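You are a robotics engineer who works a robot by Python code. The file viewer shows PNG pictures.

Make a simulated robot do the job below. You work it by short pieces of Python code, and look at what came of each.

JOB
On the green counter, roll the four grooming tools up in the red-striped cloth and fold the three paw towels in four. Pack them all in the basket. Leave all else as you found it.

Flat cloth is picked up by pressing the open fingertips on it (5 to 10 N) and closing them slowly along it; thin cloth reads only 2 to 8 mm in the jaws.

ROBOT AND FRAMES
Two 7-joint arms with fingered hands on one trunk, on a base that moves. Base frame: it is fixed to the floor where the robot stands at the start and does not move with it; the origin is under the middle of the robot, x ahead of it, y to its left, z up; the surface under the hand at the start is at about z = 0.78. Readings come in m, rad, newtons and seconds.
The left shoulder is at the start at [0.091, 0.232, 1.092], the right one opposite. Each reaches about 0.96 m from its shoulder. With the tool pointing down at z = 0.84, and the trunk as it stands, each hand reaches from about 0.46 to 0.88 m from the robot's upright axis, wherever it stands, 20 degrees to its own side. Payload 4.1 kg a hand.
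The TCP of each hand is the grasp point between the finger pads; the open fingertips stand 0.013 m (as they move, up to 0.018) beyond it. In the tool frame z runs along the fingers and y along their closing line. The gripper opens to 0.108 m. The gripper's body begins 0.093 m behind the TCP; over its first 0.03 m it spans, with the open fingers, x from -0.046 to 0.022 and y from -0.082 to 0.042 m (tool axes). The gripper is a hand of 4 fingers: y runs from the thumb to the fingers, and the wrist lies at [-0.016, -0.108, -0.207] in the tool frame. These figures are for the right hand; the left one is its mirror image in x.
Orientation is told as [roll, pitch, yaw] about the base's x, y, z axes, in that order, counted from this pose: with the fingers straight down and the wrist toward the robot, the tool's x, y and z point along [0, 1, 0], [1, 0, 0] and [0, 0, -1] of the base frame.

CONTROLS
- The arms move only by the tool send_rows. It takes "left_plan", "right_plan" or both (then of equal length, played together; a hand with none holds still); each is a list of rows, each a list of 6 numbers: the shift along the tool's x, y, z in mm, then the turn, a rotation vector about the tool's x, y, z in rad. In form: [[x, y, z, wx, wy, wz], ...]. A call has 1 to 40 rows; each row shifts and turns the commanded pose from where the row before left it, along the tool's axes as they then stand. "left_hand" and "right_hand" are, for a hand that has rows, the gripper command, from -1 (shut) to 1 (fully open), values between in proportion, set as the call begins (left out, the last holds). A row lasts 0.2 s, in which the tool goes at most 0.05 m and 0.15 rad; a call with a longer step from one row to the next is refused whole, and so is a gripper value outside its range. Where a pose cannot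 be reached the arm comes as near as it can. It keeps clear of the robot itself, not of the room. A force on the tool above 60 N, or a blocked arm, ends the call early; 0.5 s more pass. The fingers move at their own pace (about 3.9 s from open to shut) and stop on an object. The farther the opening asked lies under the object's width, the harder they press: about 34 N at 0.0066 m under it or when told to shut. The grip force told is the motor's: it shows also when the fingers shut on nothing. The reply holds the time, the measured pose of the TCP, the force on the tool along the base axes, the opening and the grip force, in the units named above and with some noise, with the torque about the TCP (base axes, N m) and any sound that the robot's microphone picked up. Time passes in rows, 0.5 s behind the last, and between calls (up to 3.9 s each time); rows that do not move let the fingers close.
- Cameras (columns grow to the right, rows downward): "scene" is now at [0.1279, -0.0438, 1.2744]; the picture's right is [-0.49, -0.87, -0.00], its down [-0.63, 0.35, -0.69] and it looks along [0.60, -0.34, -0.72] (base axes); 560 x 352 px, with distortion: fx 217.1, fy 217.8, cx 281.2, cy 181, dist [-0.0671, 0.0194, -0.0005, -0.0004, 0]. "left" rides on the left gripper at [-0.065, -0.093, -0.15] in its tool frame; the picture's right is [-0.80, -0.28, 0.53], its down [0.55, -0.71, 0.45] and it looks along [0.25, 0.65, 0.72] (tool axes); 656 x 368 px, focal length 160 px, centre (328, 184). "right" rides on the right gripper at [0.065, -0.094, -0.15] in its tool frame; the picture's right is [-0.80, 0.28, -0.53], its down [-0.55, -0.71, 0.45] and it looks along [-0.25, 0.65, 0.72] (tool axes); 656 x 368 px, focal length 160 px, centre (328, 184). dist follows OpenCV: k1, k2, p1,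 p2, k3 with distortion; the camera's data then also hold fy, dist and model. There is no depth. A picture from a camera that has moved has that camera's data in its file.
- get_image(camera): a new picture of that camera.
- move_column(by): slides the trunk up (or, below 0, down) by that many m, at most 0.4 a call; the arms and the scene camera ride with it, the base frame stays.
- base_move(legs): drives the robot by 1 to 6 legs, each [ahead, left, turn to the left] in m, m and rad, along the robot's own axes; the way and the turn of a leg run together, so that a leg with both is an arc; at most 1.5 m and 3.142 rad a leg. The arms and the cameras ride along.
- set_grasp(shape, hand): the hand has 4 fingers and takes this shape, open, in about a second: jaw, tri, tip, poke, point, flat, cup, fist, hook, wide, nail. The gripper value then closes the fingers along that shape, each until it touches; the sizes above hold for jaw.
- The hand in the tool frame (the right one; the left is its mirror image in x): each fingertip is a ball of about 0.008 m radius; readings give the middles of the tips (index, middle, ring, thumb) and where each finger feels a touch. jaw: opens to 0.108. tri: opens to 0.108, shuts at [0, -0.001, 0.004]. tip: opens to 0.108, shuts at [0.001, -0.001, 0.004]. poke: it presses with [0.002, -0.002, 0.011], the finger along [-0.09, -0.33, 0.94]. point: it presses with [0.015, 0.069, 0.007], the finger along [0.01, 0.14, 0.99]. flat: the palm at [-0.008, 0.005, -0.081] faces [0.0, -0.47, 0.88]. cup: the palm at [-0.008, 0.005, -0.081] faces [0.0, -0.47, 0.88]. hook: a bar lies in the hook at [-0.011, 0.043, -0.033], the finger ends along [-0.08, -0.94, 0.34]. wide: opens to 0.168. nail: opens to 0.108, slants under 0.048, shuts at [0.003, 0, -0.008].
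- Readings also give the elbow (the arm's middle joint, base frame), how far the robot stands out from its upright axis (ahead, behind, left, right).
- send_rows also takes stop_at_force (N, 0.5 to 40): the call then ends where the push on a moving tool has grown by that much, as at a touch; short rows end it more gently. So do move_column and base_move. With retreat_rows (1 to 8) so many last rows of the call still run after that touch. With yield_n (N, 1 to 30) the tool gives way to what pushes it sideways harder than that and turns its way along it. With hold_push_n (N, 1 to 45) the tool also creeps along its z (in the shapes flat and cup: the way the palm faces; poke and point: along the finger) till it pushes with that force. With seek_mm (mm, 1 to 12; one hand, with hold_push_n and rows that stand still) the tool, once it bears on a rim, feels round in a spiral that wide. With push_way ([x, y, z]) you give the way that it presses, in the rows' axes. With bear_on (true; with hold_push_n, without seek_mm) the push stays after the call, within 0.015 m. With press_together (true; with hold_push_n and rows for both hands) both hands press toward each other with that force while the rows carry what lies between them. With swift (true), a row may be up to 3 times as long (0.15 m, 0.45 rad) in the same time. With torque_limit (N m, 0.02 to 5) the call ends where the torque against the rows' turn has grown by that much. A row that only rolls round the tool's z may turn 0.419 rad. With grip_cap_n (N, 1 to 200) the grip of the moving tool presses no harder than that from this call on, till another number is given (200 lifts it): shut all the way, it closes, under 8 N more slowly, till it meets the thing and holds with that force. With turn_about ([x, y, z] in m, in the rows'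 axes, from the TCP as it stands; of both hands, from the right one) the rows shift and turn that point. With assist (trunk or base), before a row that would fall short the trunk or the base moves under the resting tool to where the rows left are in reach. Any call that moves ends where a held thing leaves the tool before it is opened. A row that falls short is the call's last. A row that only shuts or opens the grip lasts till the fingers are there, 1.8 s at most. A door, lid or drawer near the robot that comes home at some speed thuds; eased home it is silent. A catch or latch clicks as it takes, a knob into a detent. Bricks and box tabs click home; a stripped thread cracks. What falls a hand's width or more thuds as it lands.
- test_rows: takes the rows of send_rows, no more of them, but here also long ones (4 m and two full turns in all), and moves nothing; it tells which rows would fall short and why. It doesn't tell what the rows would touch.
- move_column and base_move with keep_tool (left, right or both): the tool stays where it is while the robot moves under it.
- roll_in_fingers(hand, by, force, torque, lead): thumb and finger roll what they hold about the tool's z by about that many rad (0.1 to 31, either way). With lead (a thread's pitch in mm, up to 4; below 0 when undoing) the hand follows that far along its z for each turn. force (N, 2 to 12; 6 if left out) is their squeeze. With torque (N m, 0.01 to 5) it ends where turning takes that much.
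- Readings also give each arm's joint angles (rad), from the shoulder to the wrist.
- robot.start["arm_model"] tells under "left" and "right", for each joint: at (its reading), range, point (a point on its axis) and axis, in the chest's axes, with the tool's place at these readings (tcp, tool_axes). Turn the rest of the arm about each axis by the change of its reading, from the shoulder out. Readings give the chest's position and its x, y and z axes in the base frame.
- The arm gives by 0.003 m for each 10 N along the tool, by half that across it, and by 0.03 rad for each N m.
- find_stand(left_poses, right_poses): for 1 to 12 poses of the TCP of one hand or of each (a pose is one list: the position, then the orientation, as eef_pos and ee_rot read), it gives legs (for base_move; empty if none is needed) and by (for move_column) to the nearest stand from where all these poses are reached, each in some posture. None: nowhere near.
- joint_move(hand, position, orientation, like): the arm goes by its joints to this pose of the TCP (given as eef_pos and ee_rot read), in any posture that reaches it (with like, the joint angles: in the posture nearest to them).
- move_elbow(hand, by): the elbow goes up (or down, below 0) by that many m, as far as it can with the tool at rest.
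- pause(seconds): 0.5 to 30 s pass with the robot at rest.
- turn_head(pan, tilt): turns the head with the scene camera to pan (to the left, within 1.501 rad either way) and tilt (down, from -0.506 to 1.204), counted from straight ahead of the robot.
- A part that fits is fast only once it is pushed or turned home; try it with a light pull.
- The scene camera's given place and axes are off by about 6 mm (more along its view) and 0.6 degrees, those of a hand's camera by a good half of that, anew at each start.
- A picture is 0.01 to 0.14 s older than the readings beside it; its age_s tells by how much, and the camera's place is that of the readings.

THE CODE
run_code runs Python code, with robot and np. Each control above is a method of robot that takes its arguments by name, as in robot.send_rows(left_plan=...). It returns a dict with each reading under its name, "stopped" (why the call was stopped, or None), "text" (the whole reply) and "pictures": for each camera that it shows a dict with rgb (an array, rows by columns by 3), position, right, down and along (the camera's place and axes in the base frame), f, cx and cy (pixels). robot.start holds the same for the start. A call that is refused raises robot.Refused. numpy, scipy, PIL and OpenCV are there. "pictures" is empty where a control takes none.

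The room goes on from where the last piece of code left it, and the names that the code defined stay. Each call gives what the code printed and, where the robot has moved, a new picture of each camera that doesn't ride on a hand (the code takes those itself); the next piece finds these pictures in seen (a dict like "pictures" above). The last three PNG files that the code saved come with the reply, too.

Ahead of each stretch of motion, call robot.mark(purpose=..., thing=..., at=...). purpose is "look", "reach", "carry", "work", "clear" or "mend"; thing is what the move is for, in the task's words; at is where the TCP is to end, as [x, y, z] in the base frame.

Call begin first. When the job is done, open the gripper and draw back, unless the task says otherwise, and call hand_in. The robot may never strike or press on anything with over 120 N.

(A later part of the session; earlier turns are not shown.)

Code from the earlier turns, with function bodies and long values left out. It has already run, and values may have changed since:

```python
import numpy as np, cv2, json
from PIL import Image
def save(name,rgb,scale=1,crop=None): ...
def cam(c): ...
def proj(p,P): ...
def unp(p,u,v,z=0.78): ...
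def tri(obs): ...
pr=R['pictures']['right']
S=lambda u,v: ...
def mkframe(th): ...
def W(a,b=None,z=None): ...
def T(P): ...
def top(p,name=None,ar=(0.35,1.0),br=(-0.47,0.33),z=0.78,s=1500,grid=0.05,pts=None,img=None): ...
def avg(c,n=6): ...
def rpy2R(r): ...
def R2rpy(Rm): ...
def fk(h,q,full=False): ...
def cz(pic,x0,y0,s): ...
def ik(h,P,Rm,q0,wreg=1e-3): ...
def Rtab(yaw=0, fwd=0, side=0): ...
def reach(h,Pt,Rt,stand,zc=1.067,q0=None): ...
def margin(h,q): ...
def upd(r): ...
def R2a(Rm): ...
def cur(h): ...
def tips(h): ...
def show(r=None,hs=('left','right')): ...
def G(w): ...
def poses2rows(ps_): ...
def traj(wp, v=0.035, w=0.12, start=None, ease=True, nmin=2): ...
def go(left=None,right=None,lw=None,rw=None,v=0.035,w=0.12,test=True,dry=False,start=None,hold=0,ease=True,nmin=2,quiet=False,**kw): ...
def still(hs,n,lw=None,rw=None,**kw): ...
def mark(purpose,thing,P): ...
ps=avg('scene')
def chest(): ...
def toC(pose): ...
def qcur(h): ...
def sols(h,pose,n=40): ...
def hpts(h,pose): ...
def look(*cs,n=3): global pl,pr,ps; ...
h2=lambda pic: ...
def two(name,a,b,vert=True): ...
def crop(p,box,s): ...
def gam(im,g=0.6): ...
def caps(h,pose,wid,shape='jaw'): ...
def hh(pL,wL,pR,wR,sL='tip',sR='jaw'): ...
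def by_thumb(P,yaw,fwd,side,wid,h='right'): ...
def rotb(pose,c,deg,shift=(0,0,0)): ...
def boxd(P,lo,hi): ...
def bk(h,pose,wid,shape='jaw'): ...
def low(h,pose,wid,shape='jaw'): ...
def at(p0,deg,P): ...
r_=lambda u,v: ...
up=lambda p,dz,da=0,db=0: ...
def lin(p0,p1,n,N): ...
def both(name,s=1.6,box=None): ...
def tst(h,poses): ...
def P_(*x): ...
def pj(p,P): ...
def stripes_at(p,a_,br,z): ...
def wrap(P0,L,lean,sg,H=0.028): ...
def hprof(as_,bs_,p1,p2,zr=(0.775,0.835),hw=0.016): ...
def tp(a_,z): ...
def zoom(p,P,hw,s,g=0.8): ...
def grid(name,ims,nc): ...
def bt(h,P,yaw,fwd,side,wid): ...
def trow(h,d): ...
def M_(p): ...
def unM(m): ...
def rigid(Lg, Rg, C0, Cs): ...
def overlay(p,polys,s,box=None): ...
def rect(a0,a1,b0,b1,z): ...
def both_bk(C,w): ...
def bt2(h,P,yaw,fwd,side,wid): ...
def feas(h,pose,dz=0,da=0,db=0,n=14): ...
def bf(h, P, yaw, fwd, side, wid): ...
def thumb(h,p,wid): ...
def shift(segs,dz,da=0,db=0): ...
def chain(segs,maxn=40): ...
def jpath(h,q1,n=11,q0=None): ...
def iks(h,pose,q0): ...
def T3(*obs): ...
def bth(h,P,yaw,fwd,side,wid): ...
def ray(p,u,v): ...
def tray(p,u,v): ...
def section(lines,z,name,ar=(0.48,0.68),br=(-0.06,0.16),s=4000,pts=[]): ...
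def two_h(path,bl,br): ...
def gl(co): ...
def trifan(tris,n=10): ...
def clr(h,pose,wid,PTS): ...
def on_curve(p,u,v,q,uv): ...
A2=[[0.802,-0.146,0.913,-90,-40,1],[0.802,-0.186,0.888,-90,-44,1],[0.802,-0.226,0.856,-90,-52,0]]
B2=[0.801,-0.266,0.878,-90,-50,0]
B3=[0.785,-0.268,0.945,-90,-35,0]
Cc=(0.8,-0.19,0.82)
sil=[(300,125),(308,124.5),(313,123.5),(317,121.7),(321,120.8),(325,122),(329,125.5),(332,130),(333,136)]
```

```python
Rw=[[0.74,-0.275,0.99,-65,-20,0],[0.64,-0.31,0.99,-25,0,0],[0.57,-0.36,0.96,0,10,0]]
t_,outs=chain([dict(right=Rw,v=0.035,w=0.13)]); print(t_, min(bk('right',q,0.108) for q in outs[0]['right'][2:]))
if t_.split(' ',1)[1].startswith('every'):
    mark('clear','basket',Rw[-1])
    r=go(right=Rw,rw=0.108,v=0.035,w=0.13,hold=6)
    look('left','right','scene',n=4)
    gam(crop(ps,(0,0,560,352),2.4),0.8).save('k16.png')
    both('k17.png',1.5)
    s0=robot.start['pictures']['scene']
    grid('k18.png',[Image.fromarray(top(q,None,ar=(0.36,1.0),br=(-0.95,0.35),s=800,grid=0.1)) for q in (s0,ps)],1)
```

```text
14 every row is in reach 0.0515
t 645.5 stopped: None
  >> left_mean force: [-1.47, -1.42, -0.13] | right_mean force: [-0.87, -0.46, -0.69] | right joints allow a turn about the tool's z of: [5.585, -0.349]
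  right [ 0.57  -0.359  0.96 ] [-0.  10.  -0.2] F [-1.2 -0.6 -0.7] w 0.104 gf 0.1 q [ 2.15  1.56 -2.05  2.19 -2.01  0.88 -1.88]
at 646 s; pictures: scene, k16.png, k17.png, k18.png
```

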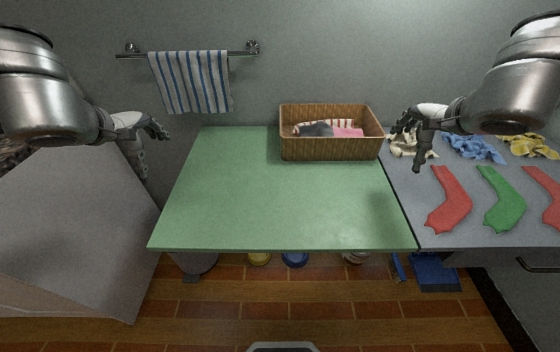

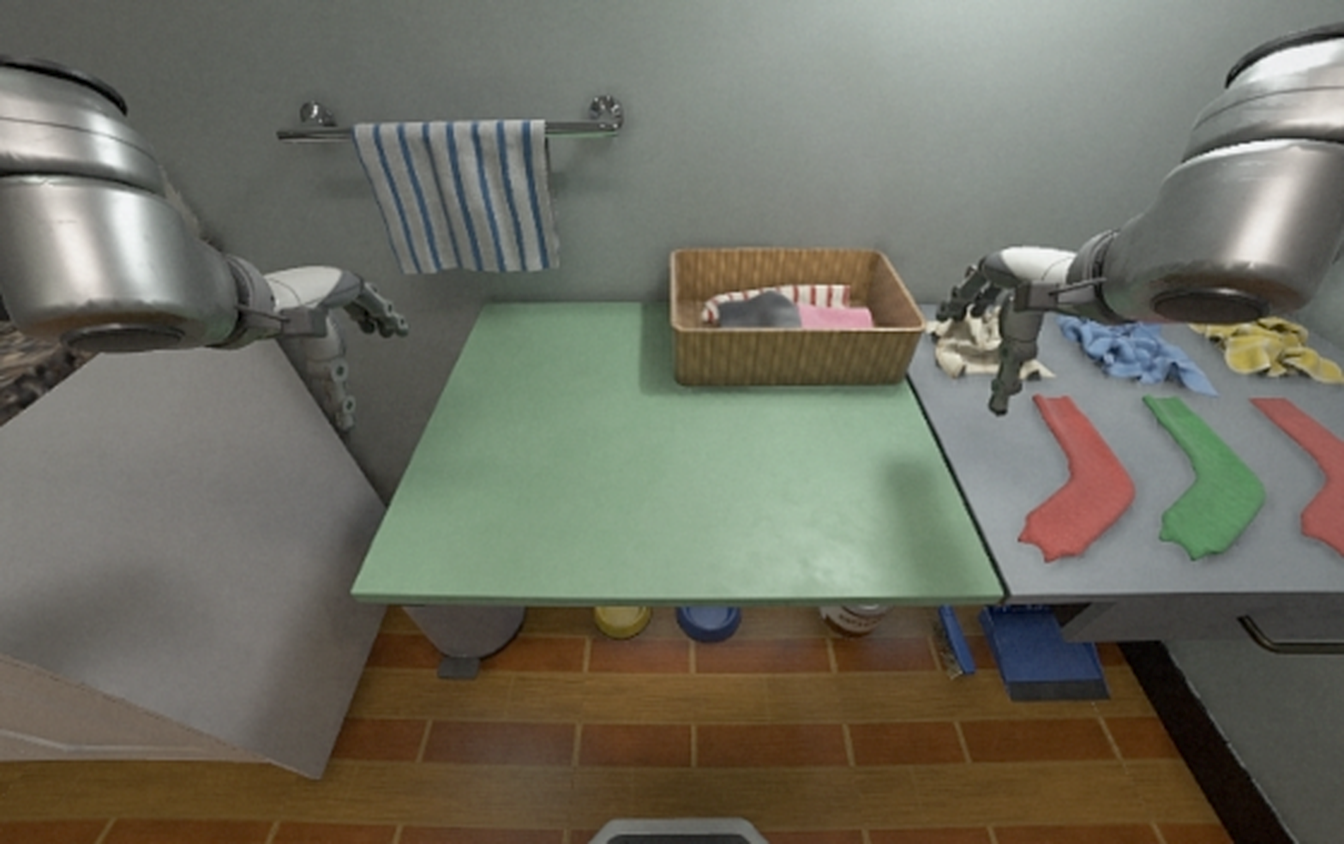

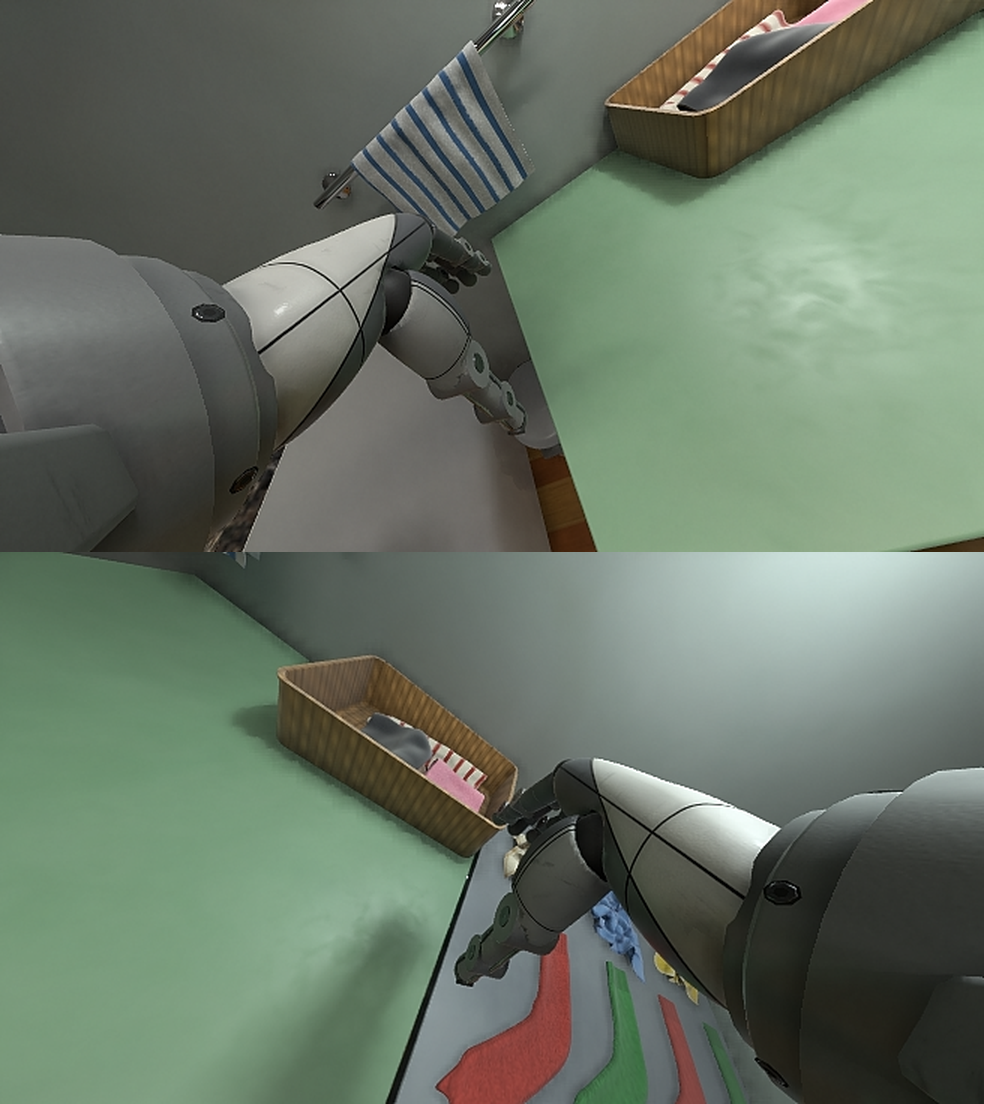

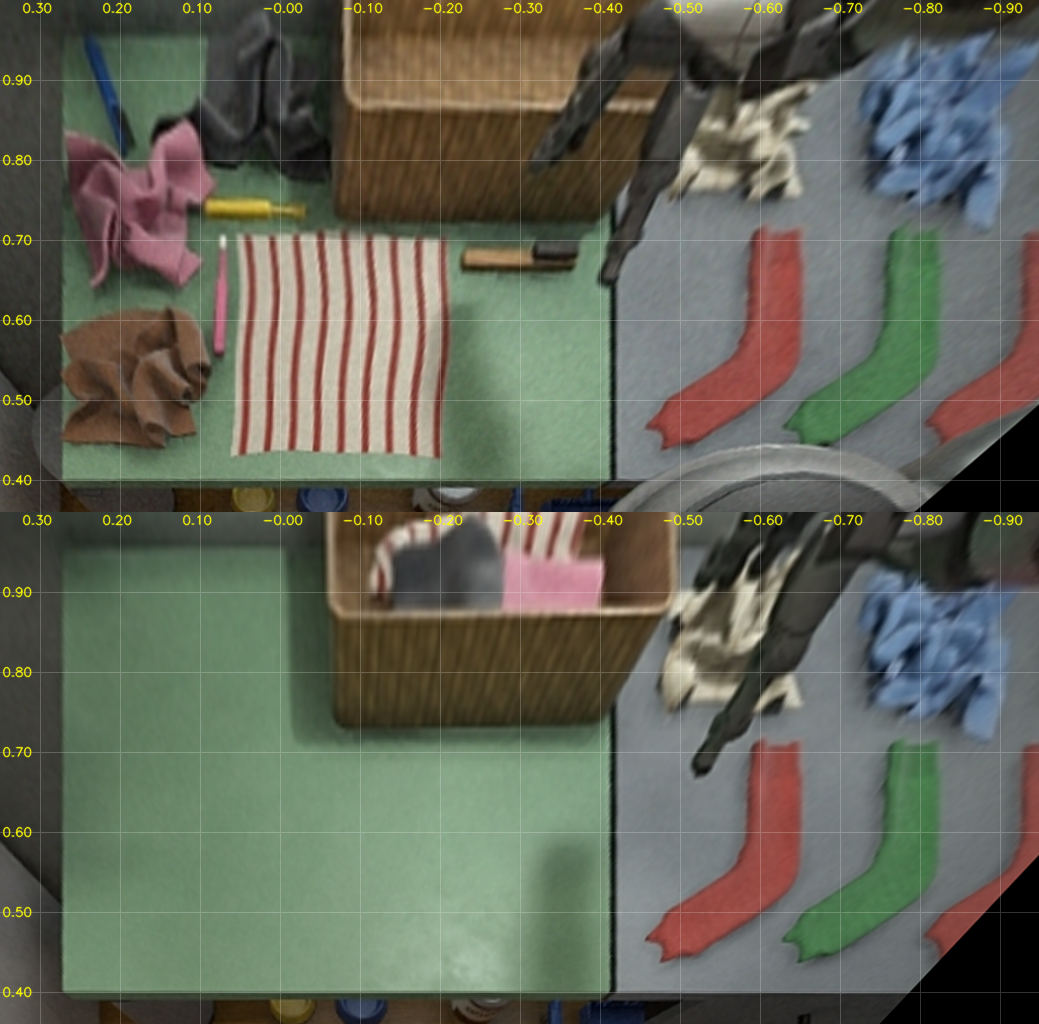

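Request:
hand_in()

```text
Handed in.
```

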